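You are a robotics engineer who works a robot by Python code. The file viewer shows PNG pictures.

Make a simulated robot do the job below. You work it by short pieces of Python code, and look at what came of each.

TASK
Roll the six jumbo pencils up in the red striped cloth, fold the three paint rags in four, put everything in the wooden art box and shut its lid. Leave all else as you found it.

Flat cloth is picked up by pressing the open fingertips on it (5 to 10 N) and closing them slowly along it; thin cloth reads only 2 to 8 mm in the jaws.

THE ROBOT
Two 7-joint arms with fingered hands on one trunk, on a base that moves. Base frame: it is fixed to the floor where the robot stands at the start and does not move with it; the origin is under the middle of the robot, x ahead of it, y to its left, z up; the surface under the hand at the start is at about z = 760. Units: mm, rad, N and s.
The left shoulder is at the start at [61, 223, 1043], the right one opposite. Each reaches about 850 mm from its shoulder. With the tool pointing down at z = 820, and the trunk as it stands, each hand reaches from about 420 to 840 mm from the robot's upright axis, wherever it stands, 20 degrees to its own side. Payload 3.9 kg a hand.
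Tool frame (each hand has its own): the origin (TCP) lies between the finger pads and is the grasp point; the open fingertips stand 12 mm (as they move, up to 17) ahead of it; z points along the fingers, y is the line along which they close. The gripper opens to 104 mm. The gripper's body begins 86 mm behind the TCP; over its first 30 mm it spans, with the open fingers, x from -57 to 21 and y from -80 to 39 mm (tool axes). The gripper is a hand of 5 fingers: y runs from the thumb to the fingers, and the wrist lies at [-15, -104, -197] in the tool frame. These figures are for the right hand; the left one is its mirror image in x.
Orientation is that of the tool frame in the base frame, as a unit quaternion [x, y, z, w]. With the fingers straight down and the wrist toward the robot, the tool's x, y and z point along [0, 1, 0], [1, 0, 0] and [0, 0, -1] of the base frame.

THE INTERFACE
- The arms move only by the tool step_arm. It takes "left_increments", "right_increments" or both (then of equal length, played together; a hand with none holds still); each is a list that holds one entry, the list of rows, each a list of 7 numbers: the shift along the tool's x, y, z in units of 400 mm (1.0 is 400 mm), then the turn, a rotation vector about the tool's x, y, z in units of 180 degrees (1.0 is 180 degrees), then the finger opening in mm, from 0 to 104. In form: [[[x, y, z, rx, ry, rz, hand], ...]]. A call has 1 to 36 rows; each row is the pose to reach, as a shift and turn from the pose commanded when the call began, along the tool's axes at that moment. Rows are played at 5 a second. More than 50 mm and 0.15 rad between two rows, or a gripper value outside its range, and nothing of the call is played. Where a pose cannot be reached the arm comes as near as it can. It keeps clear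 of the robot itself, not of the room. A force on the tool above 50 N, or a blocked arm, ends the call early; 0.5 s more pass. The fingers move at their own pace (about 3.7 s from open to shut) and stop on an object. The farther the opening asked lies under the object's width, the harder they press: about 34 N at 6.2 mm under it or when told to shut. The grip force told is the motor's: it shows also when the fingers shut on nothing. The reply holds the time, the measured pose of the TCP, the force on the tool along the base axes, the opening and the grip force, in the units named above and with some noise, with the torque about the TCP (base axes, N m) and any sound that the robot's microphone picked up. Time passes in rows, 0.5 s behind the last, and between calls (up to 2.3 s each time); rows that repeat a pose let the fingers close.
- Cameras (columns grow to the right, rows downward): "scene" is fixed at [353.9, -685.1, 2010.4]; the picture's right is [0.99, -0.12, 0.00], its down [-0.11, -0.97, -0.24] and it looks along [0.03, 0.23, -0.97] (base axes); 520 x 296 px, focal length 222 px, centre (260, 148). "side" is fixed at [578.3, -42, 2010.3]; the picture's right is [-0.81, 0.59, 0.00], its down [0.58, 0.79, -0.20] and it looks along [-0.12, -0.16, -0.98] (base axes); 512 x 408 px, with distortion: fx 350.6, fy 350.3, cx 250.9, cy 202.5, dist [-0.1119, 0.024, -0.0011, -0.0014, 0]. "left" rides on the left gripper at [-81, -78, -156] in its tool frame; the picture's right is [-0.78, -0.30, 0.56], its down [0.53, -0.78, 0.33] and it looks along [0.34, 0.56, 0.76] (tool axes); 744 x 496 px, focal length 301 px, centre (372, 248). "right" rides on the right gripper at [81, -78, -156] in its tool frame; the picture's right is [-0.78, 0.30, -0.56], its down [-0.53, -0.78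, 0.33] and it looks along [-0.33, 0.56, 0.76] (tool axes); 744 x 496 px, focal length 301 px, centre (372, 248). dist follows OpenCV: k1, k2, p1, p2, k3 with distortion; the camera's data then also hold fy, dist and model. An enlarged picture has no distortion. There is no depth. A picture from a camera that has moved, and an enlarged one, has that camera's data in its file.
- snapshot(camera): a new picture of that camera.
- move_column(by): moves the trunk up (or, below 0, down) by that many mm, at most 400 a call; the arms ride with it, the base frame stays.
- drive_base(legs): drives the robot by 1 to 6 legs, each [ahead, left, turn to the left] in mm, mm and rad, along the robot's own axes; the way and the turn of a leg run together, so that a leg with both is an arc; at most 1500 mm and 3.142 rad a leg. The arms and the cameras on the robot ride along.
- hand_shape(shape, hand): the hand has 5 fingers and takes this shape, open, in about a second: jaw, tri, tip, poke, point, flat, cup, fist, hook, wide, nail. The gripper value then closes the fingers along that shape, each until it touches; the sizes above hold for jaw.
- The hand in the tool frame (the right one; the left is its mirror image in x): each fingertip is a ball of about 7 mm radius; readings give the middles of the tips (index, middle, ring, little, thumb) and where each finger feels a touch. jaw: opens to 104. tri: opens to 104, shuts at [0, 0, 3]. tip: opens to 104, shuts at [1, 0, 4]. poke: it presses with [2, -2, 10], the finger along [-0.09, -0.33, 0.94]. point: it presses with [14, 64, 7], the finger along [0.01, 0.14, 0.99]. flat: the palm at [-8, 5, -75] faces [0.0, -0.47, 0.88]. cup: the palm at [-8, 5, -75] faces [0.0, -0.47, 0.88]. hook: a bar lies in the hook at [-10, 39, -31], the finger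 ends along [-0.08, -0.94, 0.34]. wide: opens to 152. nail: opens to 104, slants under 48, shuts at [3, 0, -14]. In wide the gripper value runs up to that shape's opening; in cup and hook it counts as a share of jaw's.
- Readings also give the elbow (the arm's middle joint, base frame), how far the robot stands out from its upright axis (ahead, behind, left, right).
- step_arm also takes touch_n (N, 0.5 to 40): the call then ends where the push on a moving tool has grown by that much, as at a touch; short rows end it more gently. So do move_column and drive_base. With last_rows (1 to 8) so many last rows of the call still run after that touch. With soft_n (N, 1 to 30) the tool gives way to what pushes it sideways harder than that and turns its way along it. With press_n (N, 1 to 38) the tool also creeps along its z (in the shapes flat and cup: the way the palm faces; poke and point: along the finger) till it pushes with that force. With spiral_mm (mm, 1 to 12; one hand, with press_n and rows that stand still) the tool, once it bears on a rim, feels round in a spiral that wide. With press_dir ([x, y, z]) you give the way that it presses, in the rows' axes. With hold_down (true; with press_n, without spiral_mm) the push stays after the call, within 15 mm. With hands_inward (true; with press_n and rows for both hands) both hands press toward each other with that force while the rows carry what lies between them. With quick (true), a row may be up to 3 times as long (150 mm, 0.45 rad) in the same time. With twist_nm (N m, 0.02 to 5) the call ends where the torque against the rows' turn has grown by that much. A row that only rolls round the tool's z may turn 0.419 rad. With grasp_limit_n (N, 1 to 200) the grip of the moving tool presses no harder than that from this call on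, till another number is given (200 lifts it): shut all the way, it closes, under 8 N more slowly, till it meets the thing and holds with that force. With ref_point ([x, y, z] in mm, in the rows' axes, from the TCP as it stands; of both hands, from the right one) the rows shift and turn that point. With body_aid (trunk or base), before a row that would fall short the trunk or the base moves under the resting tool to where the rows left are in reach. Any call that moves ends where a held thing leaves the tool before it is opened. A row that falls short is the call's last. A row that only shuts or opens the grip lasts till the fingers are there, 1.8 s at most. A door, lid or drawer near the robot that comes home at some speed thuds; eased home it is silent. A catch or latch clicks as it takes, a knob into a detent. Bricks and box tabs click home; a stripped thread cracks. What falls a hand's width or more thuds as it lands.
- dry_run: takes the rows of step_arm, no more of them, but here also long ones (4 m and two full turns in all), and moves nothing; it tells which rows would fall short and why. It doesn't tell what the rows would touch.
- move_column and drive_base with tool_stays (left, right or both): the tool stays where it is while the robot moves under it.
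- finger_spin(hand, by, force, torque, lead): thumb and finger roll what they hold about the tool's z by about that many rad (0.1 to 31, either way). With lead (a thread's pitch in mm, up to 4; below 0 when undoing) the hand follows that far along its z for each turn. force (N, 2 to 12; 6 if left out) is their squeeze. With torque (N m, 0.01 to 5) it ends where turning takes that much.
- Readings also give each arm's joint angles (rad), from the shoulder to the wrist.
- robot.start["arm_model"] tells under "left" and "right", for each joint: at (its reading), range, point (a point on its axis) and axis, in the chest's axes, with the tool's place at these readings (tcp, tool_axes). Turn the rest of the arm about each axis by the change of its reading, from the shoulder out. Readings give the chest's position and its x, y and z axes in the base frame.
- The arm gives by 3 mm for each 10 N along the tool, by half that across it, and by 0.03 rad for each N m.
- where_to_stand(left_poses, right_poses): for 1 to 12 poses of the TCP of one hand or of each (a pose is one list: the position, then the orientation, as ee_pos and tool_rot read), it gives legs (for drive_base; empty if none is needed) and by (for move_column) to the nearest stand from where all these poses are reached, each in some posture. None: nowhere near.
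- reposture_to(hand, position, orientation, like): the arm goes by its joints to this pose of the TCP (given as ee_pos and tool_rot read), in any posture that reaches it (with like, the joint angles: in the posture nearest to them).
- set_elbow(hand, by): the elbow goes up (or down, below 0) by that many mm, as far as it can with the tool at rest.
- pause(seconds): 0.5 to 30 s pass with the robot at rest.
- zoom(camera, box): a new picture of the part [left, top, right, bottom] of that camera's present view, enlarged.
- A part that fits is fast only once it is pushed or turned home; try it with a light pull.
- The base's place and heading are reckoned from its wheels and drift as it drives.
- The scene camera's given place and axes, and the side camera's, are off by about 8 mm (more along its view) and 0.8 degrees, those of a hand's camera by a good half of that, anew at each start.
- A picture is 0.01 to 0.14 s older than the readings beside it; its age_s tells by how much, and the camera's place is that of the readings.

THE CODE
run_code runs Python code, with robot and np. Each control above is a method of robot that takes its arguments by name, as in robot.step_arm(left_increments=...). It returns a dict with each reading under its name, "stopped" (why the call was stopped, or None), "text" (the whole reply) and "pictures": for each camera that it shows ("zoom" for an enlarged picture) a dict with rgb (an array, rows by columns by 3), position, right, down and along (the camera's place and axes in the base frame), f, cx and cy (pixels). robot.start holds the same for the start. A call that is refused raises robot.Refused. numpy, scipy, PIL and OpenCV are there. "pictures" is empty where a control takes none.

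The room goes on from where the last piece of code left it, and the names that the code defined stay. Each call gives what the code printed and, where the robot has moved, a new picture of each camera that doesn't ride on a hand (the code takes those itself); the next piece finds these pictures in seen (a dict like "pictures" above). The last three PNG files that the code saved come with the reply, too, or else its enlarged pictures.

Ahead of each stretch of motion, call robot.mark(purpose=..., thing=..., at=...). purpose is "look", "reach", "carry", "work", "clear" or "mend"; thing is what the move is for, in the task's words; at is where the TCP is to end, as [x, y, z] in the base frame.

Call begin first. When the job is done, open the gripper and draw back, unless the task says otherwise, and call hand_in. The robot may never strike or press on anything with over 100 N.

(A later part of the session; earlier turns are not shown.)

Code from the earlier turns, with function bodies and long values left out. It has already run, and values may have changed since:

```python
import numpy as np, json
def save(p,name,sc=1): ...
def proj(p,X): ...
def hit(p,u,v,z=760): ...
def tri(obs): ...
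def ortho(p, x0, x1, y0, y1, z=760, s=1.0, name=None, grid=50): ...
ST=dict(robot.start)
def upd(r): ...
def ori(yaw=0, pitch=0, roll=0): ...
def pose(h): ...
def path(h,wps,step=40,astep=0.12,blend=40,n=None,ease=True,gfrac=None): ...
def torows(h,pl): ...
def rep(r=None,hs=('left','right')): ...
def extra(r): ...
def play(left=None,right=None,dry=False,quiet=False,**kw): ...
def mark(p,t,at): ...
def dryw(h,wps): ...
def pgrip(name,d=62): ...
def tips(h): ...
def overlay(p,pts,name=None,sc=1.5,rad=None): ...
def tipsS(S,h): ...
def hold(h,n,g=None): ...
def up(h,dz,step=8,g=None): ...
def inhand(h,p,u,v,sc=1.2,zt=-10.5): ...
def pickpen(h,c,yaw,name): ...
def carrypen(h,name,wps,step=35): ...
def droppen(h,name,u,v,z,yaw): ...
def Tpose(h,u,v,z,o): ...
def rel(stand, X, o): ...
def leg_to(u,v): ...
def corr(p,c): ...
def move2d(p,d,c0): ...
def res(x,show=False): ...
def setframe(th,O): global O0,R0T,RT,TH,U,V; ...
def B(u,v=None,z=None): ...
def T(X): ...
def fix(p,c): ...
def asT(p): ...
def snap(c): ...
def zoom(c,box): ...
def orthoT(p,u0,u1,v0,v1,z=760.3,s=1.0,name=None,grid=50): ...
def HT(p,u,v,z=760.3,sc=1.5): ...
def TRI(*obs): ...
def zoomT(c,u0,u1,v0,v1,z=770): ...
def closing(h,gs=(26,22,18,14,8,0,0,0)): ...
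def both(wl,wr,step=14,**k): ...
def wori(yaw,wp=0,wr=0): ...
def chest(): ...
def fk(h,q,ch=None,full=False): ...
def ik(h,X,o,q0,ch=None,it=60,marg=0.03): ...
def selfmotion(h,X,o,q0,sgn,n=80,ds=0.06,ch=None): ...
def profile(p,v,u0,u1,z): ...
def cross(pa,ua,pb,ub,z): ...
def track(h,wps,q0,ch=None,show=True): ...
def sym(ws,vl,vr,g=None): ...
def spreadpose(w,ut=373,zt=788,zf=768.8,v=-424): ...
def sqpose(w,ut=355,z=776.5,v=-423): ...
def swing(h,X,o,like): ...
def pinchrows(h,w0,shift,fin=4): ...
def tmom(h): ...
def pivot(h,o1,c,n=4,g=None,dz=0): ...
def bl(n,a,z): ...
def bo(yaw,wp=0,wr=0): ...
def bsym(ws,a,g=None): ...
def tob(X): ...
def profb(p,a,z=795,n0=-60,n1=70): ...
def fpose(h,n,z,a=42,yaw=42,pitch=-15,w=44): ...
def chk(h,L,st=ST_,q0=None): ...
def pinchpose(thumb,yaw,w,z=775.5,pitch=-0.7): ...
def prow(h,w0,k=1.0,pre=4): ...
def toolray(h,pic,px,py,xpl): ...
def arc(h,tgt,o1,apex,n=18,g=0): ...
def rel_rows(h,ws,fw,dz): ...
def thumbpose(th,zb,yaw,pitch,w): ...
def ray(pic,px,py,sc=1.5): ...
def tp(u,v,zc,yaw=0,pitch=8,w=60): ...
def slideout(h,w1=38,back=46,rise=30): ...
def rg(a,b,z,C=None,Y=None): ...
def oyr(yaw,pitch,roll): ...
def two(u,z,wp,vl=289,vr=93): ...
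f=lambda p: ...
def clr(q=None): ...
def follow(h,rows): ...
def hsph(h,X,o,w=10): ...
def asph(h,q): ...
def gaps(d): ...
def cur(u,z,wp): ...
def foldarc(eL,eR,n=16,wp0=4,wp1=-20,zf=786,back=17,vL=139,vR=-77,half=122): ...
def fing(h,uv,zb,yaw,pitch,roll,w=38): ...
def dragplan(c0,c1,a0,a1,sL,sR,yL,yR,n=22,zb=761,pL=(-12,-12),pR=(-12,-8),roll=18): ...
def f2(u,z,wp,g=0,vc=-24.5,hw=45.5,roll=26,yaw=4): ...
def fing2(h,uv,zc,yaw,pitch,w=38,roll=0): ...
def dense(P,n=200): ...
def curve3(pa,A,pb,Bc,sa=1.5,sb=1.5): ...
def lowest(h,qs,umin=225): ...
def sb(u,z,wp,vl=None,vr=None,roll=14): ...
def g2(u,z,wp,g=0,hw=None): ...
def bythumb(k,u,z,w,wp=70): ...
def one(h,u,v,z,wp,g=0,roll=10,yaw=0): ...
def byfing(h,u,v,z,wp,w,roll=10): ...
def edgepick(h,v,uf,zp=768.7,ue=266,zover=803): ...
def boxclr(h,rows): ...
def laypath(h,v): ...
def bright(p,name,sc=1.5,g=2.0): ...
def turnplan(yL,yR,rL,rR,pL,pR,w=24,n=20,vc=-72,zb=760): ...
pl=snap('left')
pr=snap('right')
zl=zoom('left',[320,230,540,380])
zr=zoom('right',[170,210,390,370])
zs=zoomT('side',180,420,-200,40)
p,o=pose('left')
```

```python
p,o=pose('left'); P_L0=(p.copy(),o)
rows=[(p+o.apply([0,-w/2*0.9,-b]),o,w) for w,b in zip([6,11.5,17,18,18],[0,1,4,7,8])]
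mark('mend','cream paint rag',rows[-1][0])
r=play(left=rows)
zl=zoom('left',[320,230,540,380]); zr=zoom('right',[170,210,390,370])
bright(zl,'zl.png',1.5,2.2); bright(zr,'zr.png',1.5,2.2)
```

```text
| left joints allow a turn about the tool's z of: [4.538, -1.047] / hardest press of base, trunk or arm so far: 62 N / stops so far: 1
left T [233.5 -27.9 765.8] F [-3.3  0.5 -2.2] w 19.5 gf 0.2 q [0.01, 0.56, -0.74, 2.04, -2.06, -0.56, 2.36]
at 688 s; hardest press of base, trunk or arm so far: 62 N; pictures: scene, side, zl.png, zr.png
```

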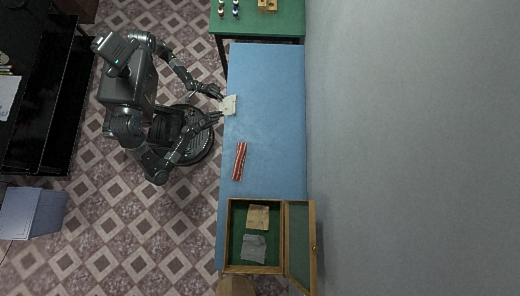

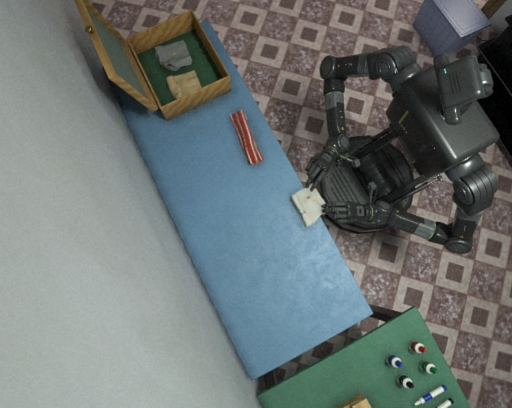

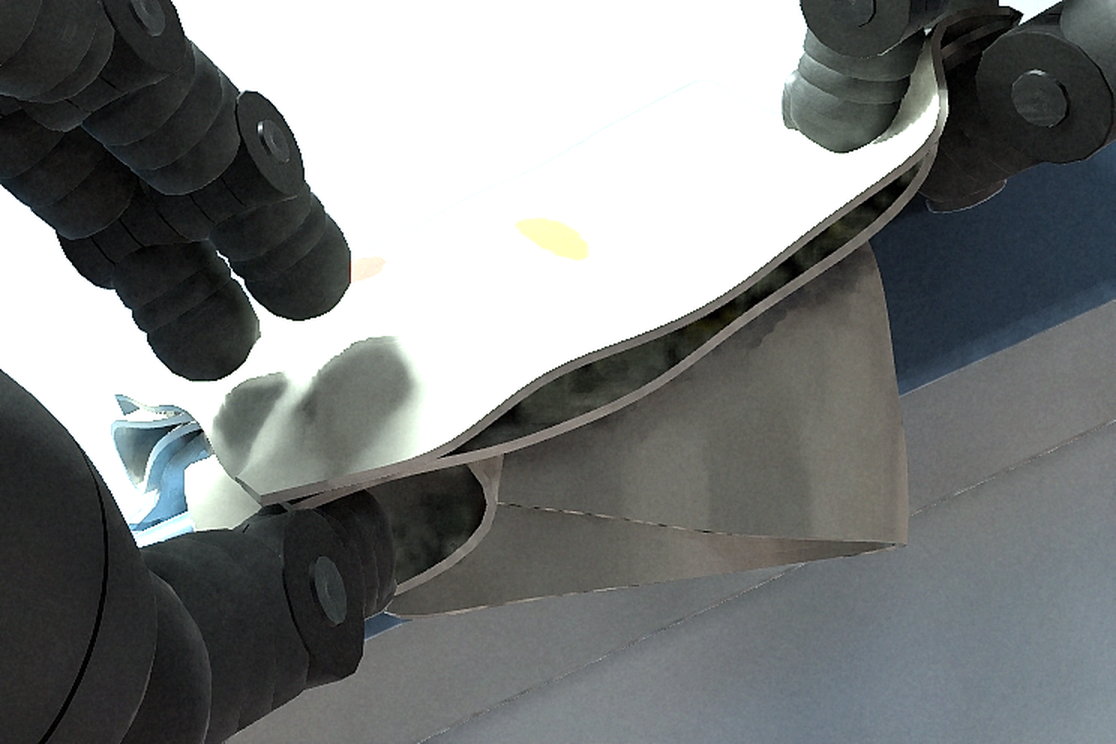

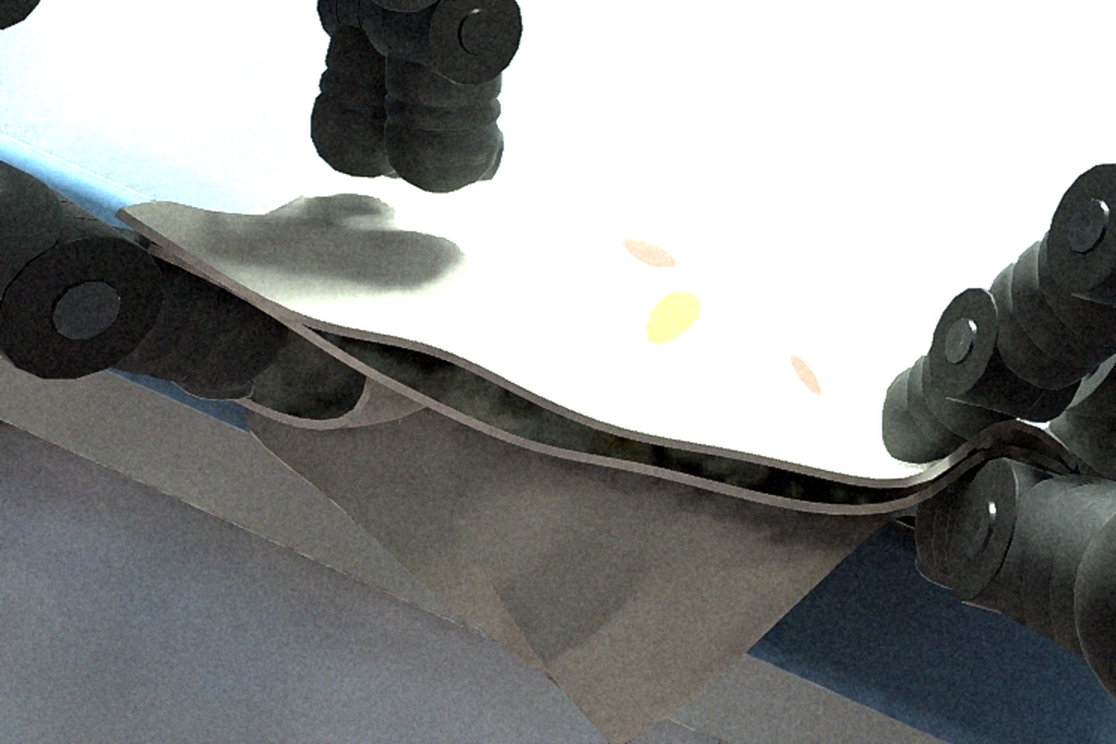

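```python
print('top corner',TRI((zl,262,500,1.5),(zr,120,213,1.5)))
print('2nd corner',TRI((zl,290,506,1.5),(zr,150,246,1.5)))
print('curl',TRI((zl,490,495,1.5),(zr,368,395,1.5)))
for h in('left','right'): print(h,[T(t) for t in tips(h)])
zl2=zoom('left',[330,290,450,370]); zr2=zoom('right',[160,230,280,310])
bright(zl2,'zl.png',1.5,1.8); bright(zr2,'zr.png',1.5,1.8)
zs=zoomT('side',190,370,-170,10); save(zs,'zs.png',1.5)
```

```text
top corner (array([206. , -23.9, 754.9]), [1.1495950396457053, 1.1495950396456949])
2nd corner (array([210.5, -26.1, 753.1]), [1.34083265295358, 1.3408326529534687])
curl (array([232.7, -47.8, 746.3]), [0.5142472191242409, 0.5142472191241643])
left [array([238.2, -38.3, 781.5]), array([245.8, -23.1, 780.2]), array([195. ,  19.9, 774. ]), array([194.2,  32.7, 774.5]), array([230.6, -28.4, 749.1])]
right [array([ 243.6, -112.3,  773. ]), array([ 254. , -131.3,  770.2]), array([ 198.1, -174.8,  783.9]), array([ 197.9, -187.2,  783.8]), array([ 244.4, -123.1,  762.3])]
at 688 s; hardest press of base, trunk or arm so far: 62 N; pictures: zl.png, zr.png, zs.png
```

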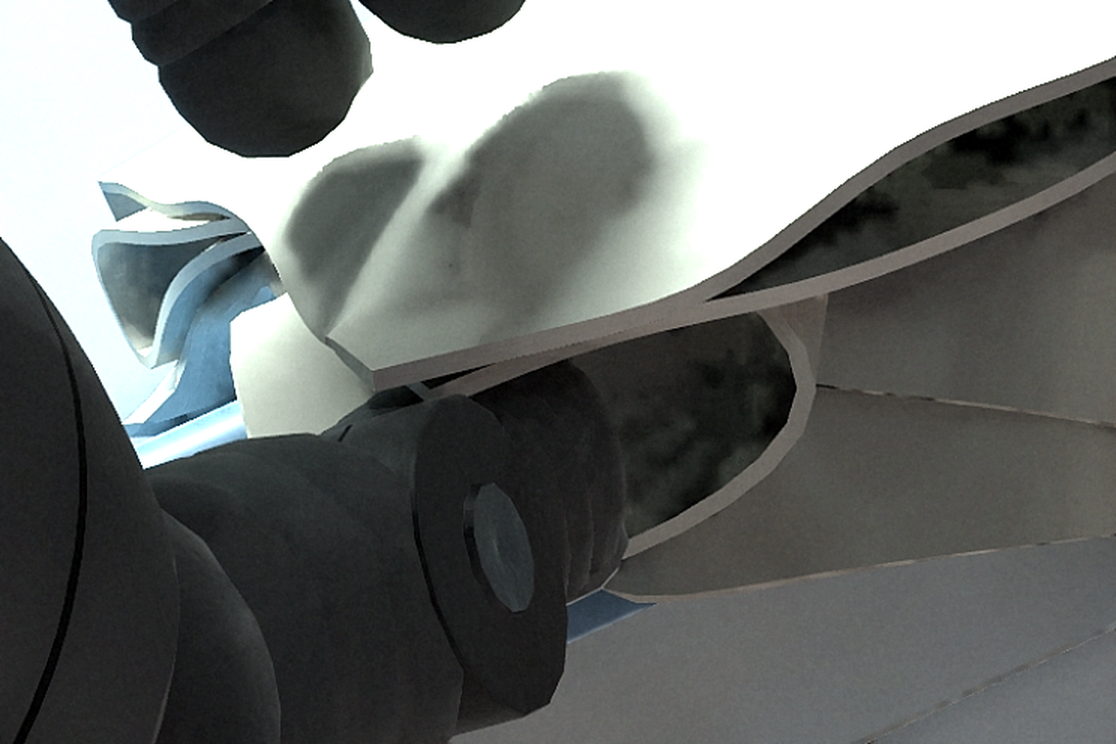

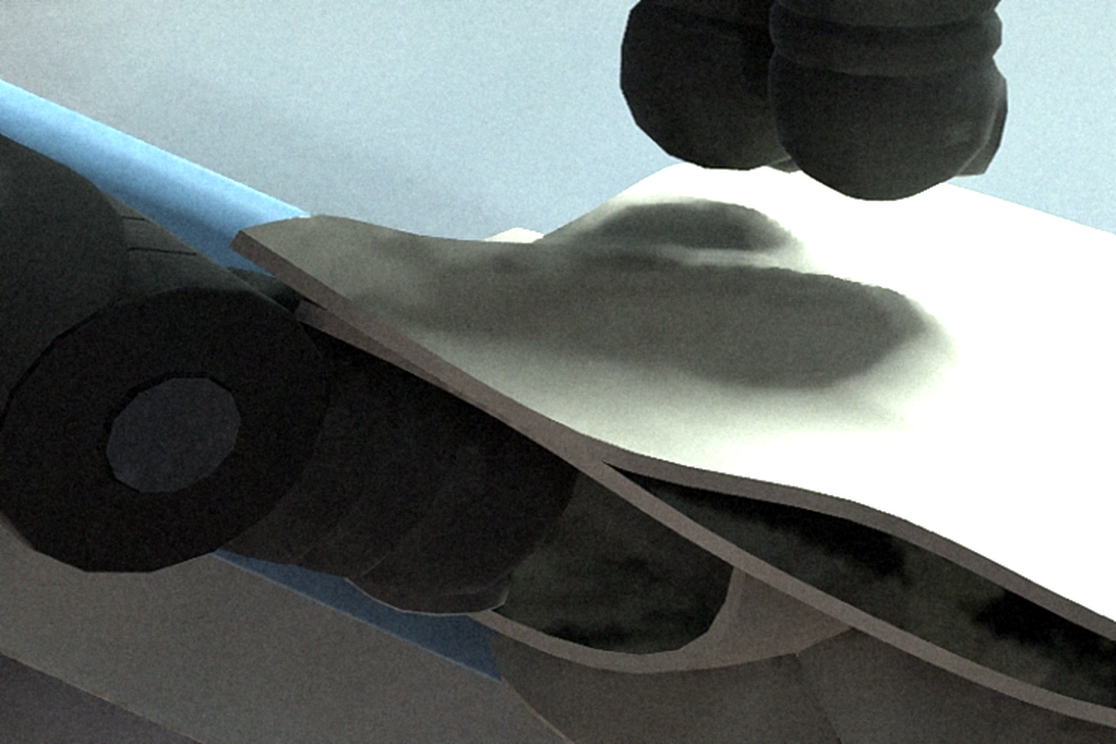

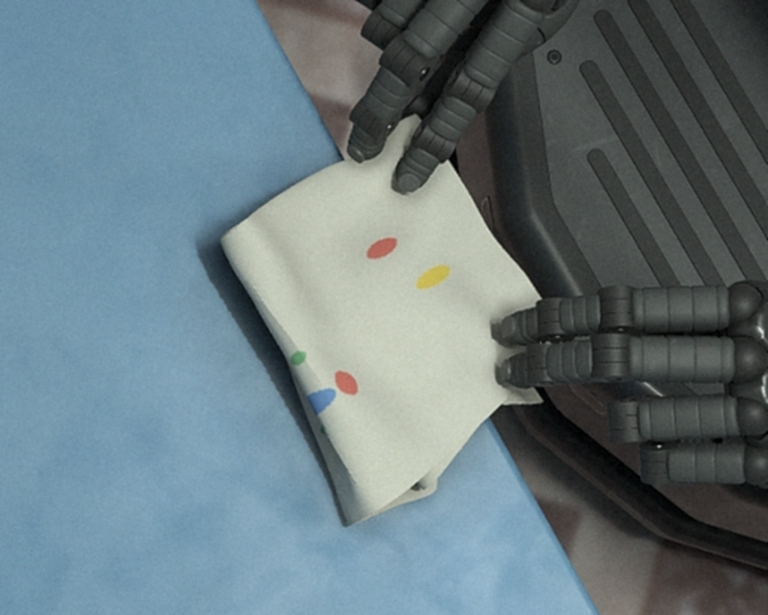

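```python
p,o=pose('left')
def bt(u,v,z,w): return (B(u,v,z)-o.apply([0,-(w/2+8),2.8]),o,w)
print(T(bt(230.6,-28.4,749.1,19.5)[0]),T(p))
rows=[bt(229,-31,749,18),bt(226.5,-34,749,18),bt(226,-34.5,750,13),bt(226,-34.5,752,7.5),bt(226,-34.5,754,2),bt(226,-34.5,755,0),bt(226,-34.5,755,0),bt(226,-34.5,755,0)]
mark('mend','cream paint rag',rows[-1][0])
r=play(left=rows,grasp_limit_n=15)
zl=zoom('left',[320,230,540,380]); zr=zoom('right',[150,220,370,380])
bright(zl,'zl.png',1.5,2.0); bright(zr,'zr.png',1.5,2.0)
zs=zoomT('side',190,370,-170,10); save(zs,'zs.png',1.5)
print([T(t) for t in tips('left')])
```

```text
[233.7 -28.4 766.8] [233.5 -27.9 765.8]
  | left joints allow a turn about the tool's z of: [4.538, -1.047] / hardest press of base, trunk or arm so far: 62 N / stops so far: 1
left T [226.  -34.2 763.4] F [-3.5  0.3 -2.3] w 0.0 gf 14.8 q [-0.0, 0.56, -0.75, 2.04, -2.07, -0.57, 2.35]
[array([224. , -45.5, 763. ]), array([235.6, -31.3, 764.7]), array([180.8,  16.7, 775.4]), array([180.5,  29.3, 775.9]), array([227.8, -36.2, 753.2])]
at 691 s; hardest press of base, trunk or arm so far: 62 N; pictures: scene, side, zl.png, zr.png, zs.png
```

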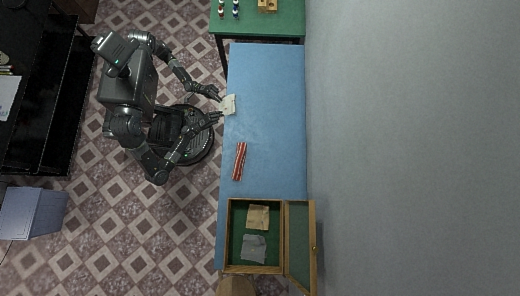

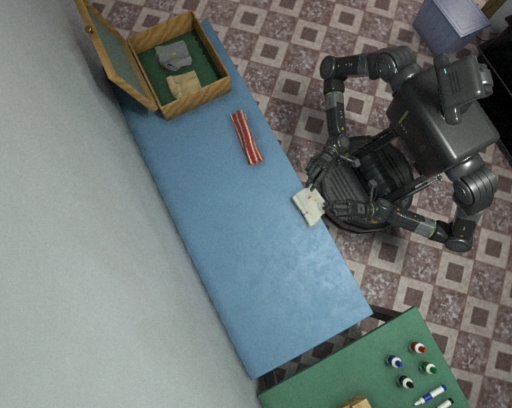

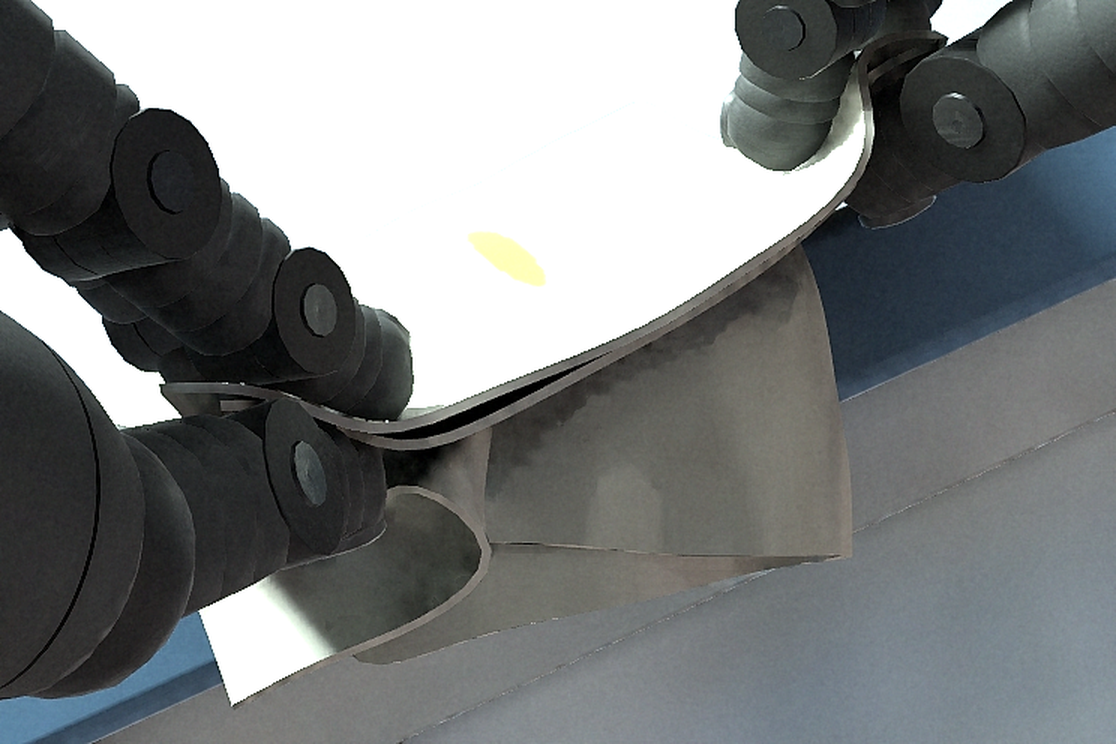

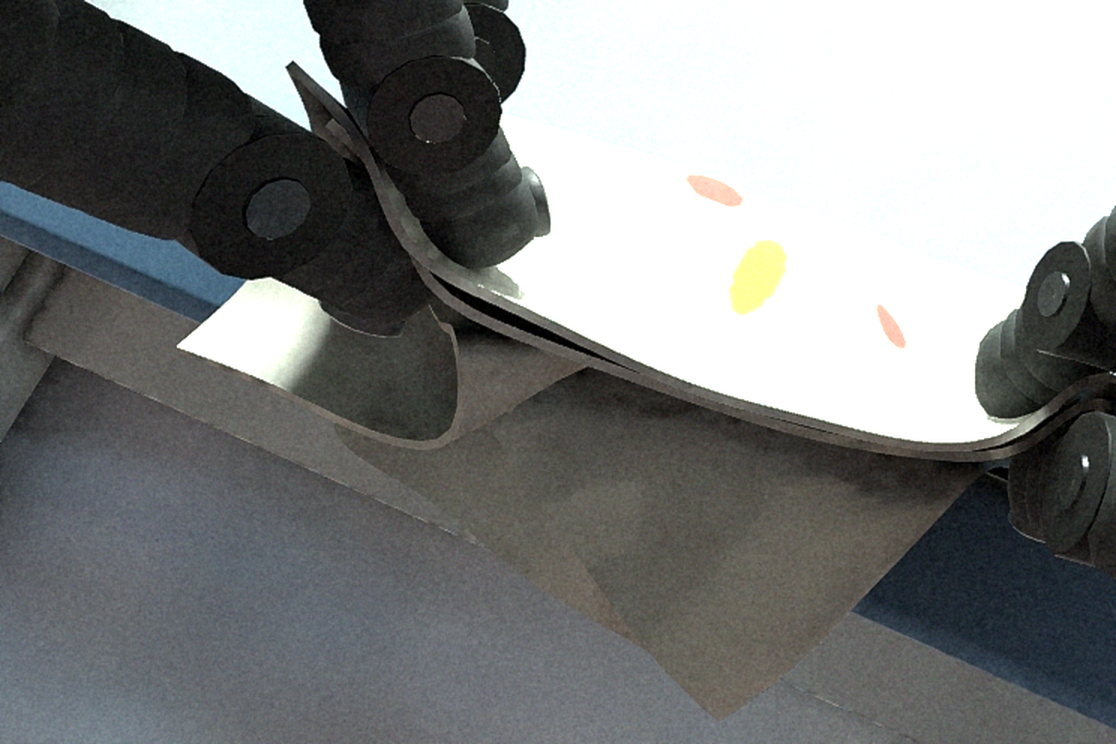

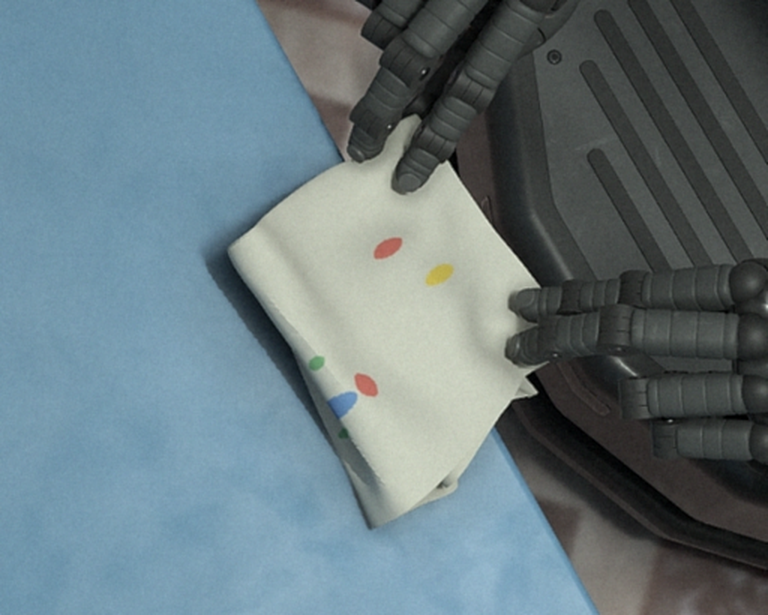

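```python
a=g2(246,788,68); b=g2(272,835,52)
# keep the present spacing (about 90 mm)
d=both([a[0],b[0]],[a[1],b[1]],step=10)
print(len(d['left']),gaps(d))
r=play(**d,dry=True)
if 'every row' in r['text']:
    mark('mend','cream paint rag',b[0][0])
    r=play(**d)
    zl=zoom('left',[260,190,620,440]); zr=zoom('right',[120,190,480,440])
    bright(zl,'zl.png',1.5,1.6); bright(zr,'zr.png',1.5,1.6)
    zs=zoomT('side',190,400,-180,20,790); save(zs,'zs.png',1.5)
```

```text
11 [39, 39, 40, 40, 40, 40, 39, 39, 39, 39, 39]
DRY every row is in reach
left fingertips at the last pose, as now bent (base frame): [[257.0, -84.0, 835.0], [270.0, -72.0, 833.0], [230.0, -18.0, 862.0], [232.0, -5.0, 862.0], [258.0, -76.0, 825.0]]
right fingertips at the last pose, as now bent (base frame): [[252.0, -154.0, 837.0], [258.0, -174.0, 832.0], [204.0, -209.0, 864.0], [203.0, -222.0, 863.0], [248.0, -164.0, 827.0]]
  | left joints allow a turn about the tool's z of: [4.363, -1.047] / right joints allow a turn about the tool's z of: [1.396, -4.189] / hardest press of base, trunk or arm so far: 62 N / stops so far: 1
left T [271.6 -31.4 834.6] F [-3.2 -0.1 -1.3] w 0.0 gf 14.8 q [0.28, 0.61, -0.74, 2.35, -0.57, -0.69, 1.23]
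right T [ 272.8 -122.9  835.4] F [ 1.  -2.5  0.8] w 0.0 gf 15.0 q [0.51, 0.69, -1.0, 2.33, -0.68, -0.86, 1.44]
at 694 s; hardest press of base, trunk or arm so far: 62 N; pictures: scene, side, zl.png, zr.png, zs.png
```

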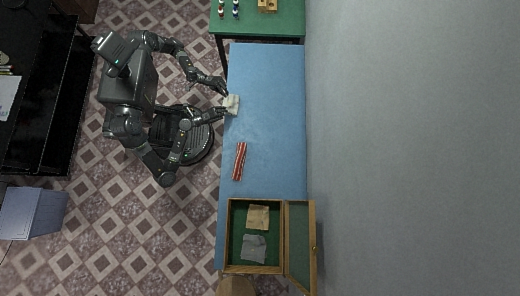

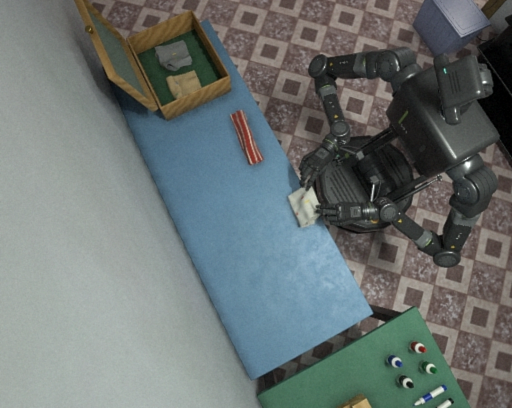

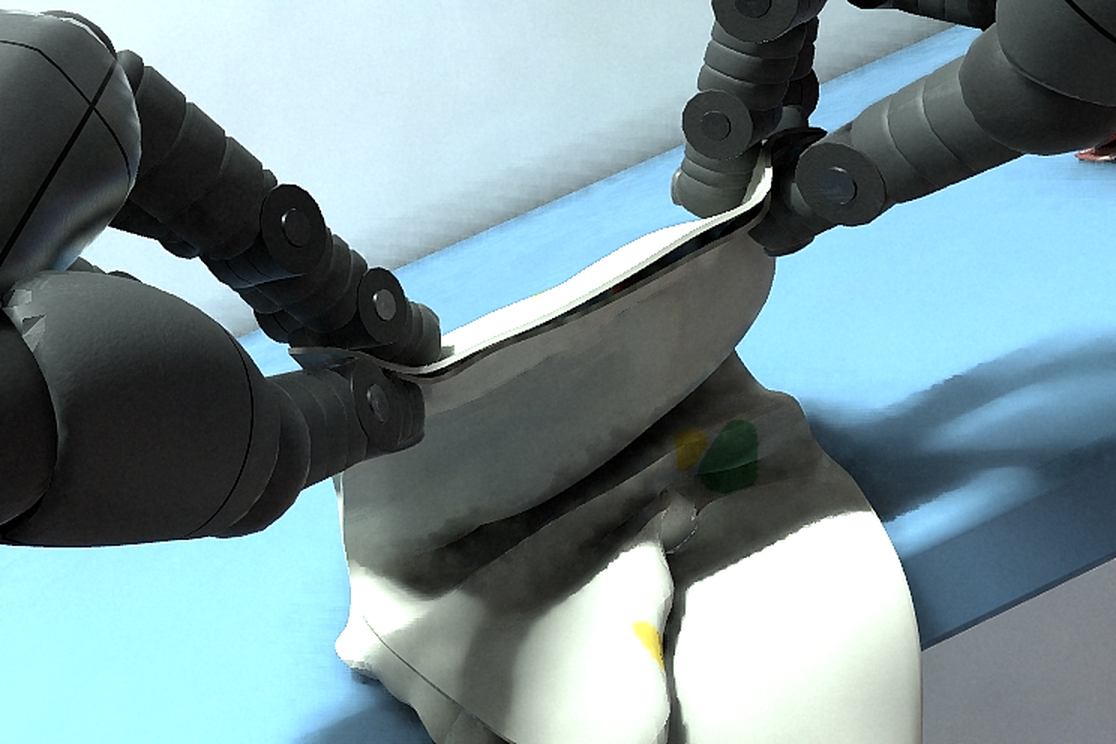

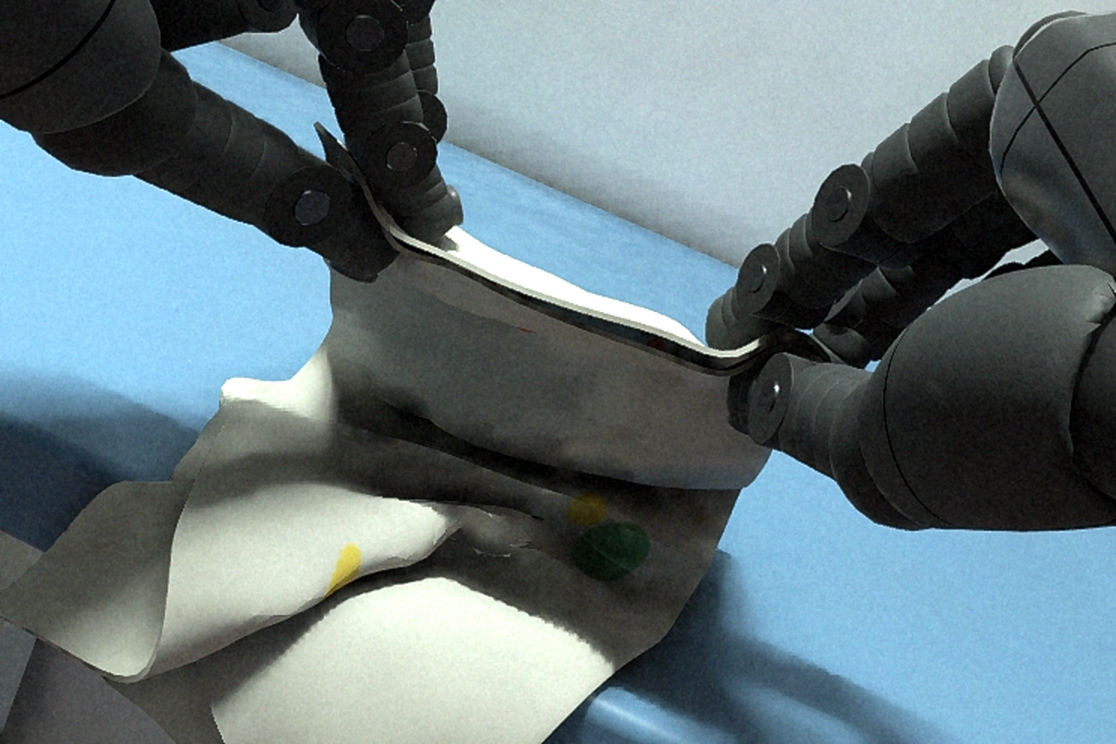

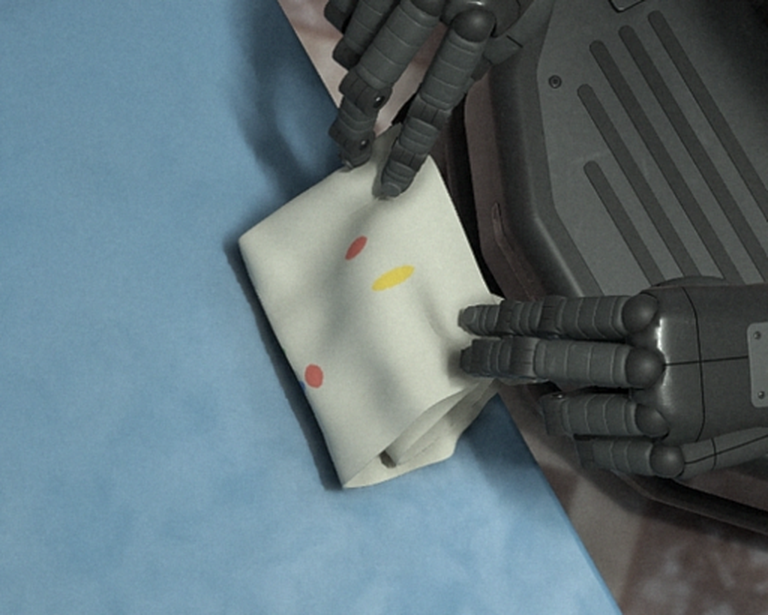

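```python
W=[g2(305,900,32),g2(345,965,12),g2(400,1025,0)]
d=both([w[0] for w in W],[w[1] for w in W],step=16)
print(len(d['left']),min(gaps(d)))
r=play(**d,dry=True)
if 'every row' in r['text']:
    mark('mend','cream paint rag',W[-1][0][0])
    r=play(**d)
    pl=snap('left'); pr=snap('right'); bright(pl,'l.png',1.5,1.5); bright(pr,'r.png',1.5,1.5)
    zs=zoomT('scene',250,520,-220,60,900); save(zs,'zs.png',1.5)
```

```text
16 39
DRY every row is in reach
left fingertips at the last pose, as now bent (base frame): [[387.0, -104.0, 1027.0], [393.0, -91.0, 1017.0], [396.0, -42.0, 1073.0], [396.0, -29.0, 1073.0], [379.0, -94.0, 1021.0]]
right fingertips at the last pose, as now bent (base frame): [[379.0, -174.0, 1024.0], [378.0, -192.0, 1014.0], [367.0, -234.0, 1071.0], [365.0, -247.0, 1071.0], [368.0, -182.0, 1020.0]]
  | left joints allow a turn about the tool's z of: [2.094, -1.92] / right joints allow a turn about the tool's z of: [1.92, -2.094] / hardest press of base, trunk or arm so far: 62 N / stops so far: 1
left T [ 400.4  -32.6 1024.1] F [-0.8 -1.   0.3] w 0.0 gf 14.6 q [1.45, 0.33, -0.59, 1.64, 0.94, -1.7, 0.94]
right T [ 400.2 -124.5 1023.7] F [-1.3 -1.2 -0.6] w 0.0 gf 15.1 q [1.53, 0.39, -0.74, 1.63, 1.02, -1.61, 1.02]
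at 699 s; hardest press of base, trunk or arm so far: 62 N; pictures: scene, side, l.png, r.png, zs.png
```

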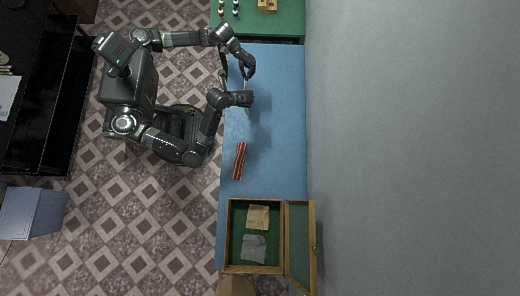

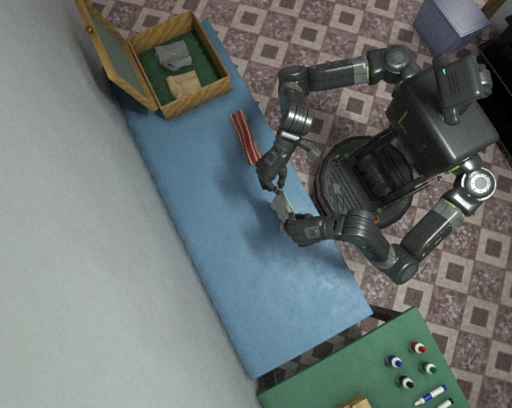

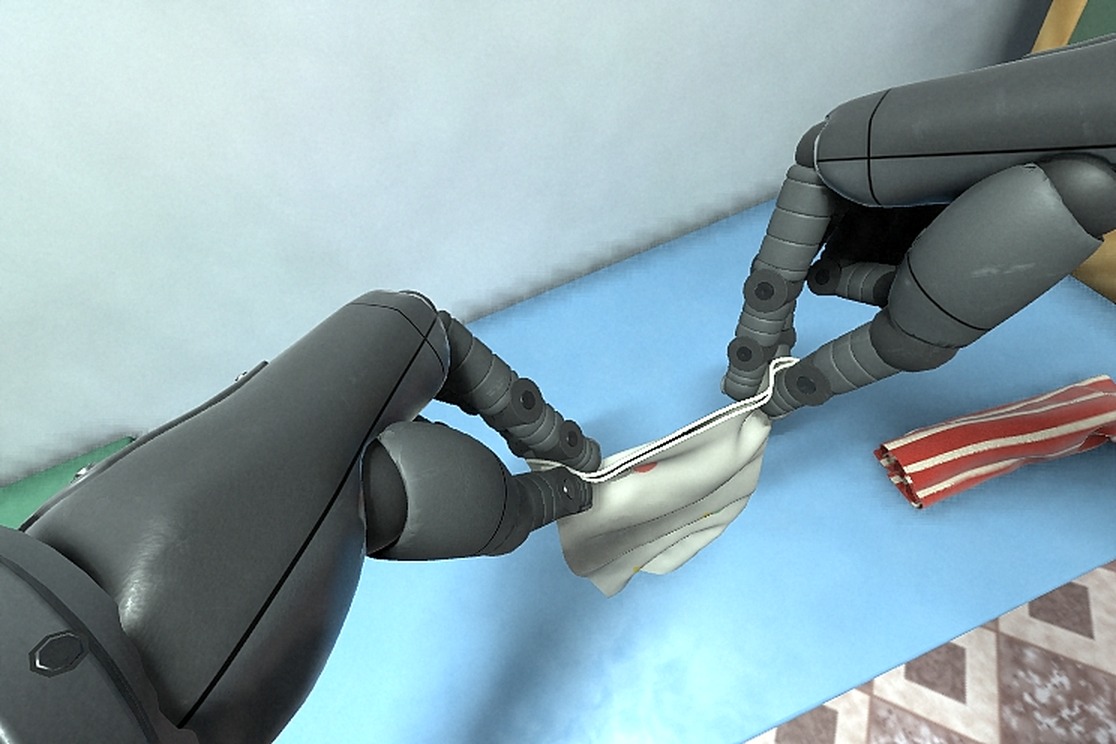

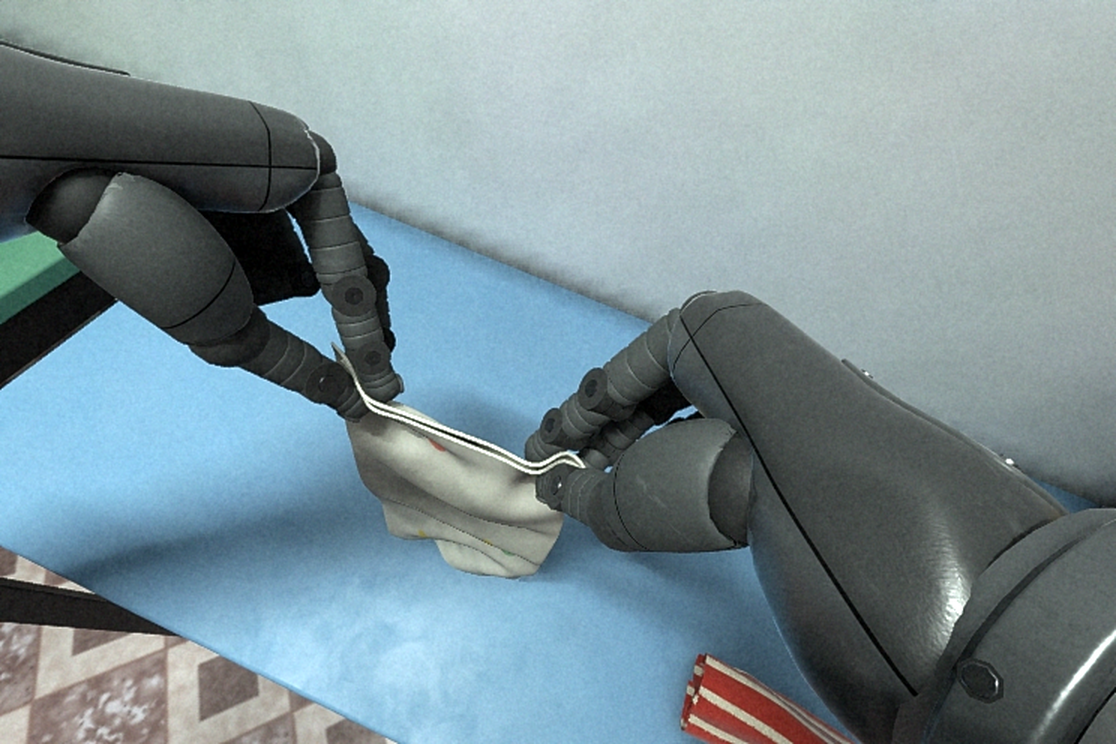

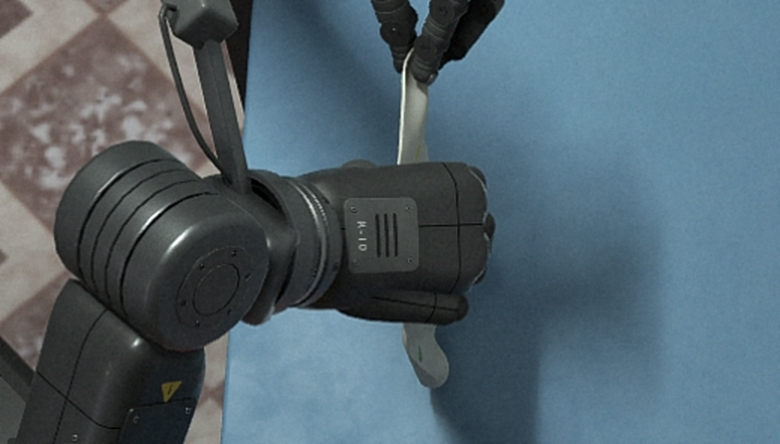

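```python
zl=zoom('left',[350,240,560,410]); zr=zoom('right',[200,230,410,400])
bright(zl,'zl.png',1.5,1.4); bright(zr,'zr.png',1.5,1.4)
zs=zoom('side',[250,170,330,240]); save(zs,'zs.png',1.5)
```

```text
at 699 s; hardest press of base, trunk or arm so far: 62 N; pictures: zl.png, zr.png, zs.png
```

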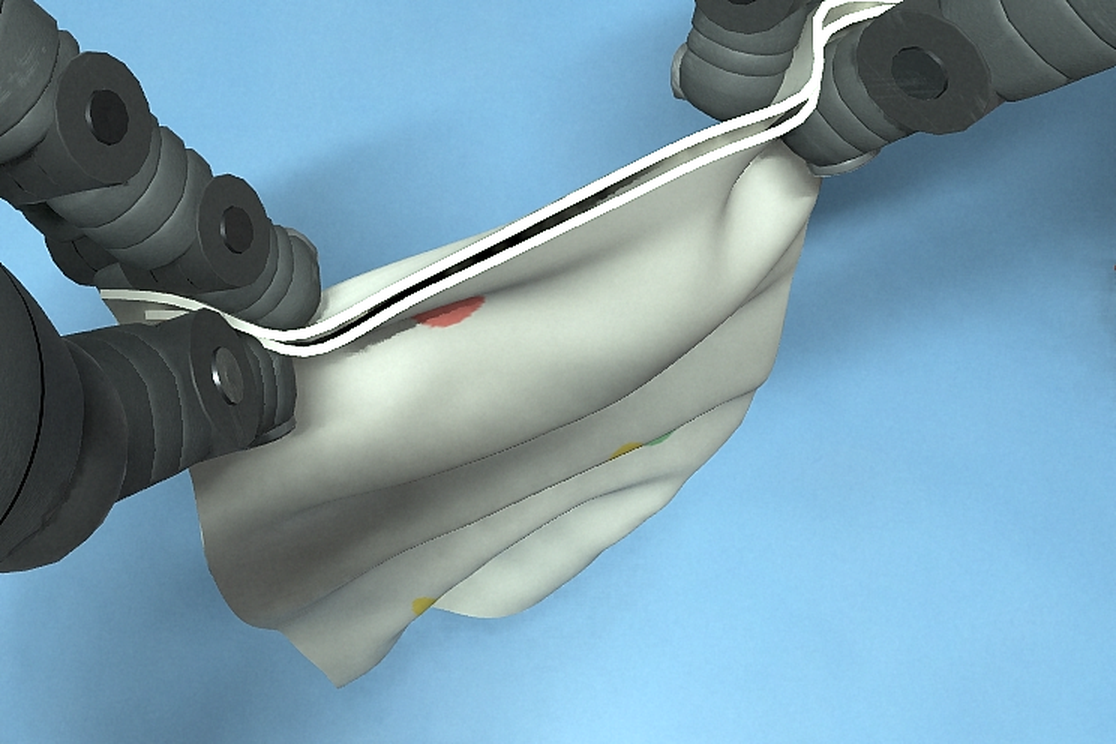

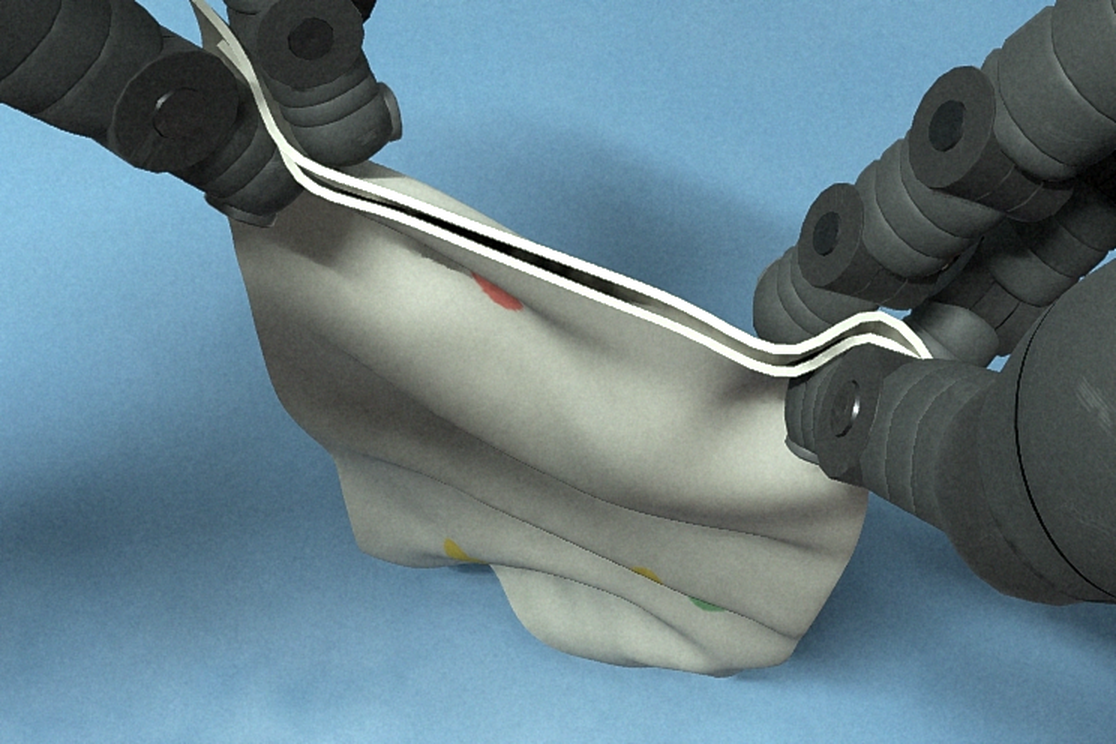

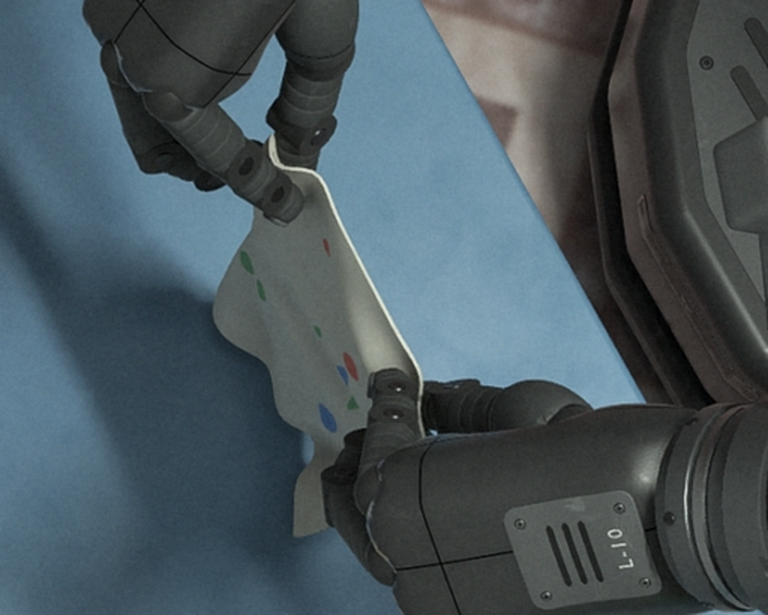

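```python
W=[g2(440,1004,0),g2(428,982,0),g2(300,905,0),g2(250,905,0)]
d=both([w[0] for w in W],[w[1] for w in W],step=14,blend=20)
print(len(d['left']),min(gaps(d)))
r=play(**d,dry=True)
if 'every row' in r['text']:
    mark('mend','cream paint rag',W[-1][0][0])
    r=play(**d)
    pl=snap('left'); pr=snap('right'); bright(pl,'l.png',1.5,1.3); bright(pr,'r.png',1.5,1.3)
    zs=zoomT('side',220,460,-190,30,790); save(zs,'zs.png',1.5)
```

```text
21 39
DRY every row is in reach
left fingertips at the last pose, as now bent (base frame): [[238.0, -82.0, 908.0], [244.0, -69.0, 898.0], [247.0, -20.0, 954.0], [247.0, -7.0, 953.0], [230.0, -71.0, 901.0]]
right fingertips at the last pose, as now bent (base frame): [[231.0, -150.0, 906.0], [229.0, -169.0, 896.0], [219.0, -210.0, 953.0], [217.0, -223.0, 952.0], [220.0, -158.0, 902.0]]
  | left joints allow a turn about the tool's z of: [4.189, -1.571] / right joints allow a turn about the tool's z of: [1.571, -4.189] / hardest press of base, trunk or arm so far: 62 N / stops so far: 1
left T [249.5 -31.7 905.5] F [-0.6 -1.   0. ] w 0.0 gf 15.5 q [1.03, 0.51, -0.62, 2.32, 0.85, -1.75, 1.24]
right T [ 249.4 -121.4  905.9] F [-0.8 -1.5 -0.3] w 0.0 gf 15.3 q [1.16, 0.56, -0.78, 2.31, 0.87, -1.66, 1.38]
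at 704 s; hardest press of base, trunk or arm so far: 62 N; pictures: scene, side, l.png, r.png, zs.png
```

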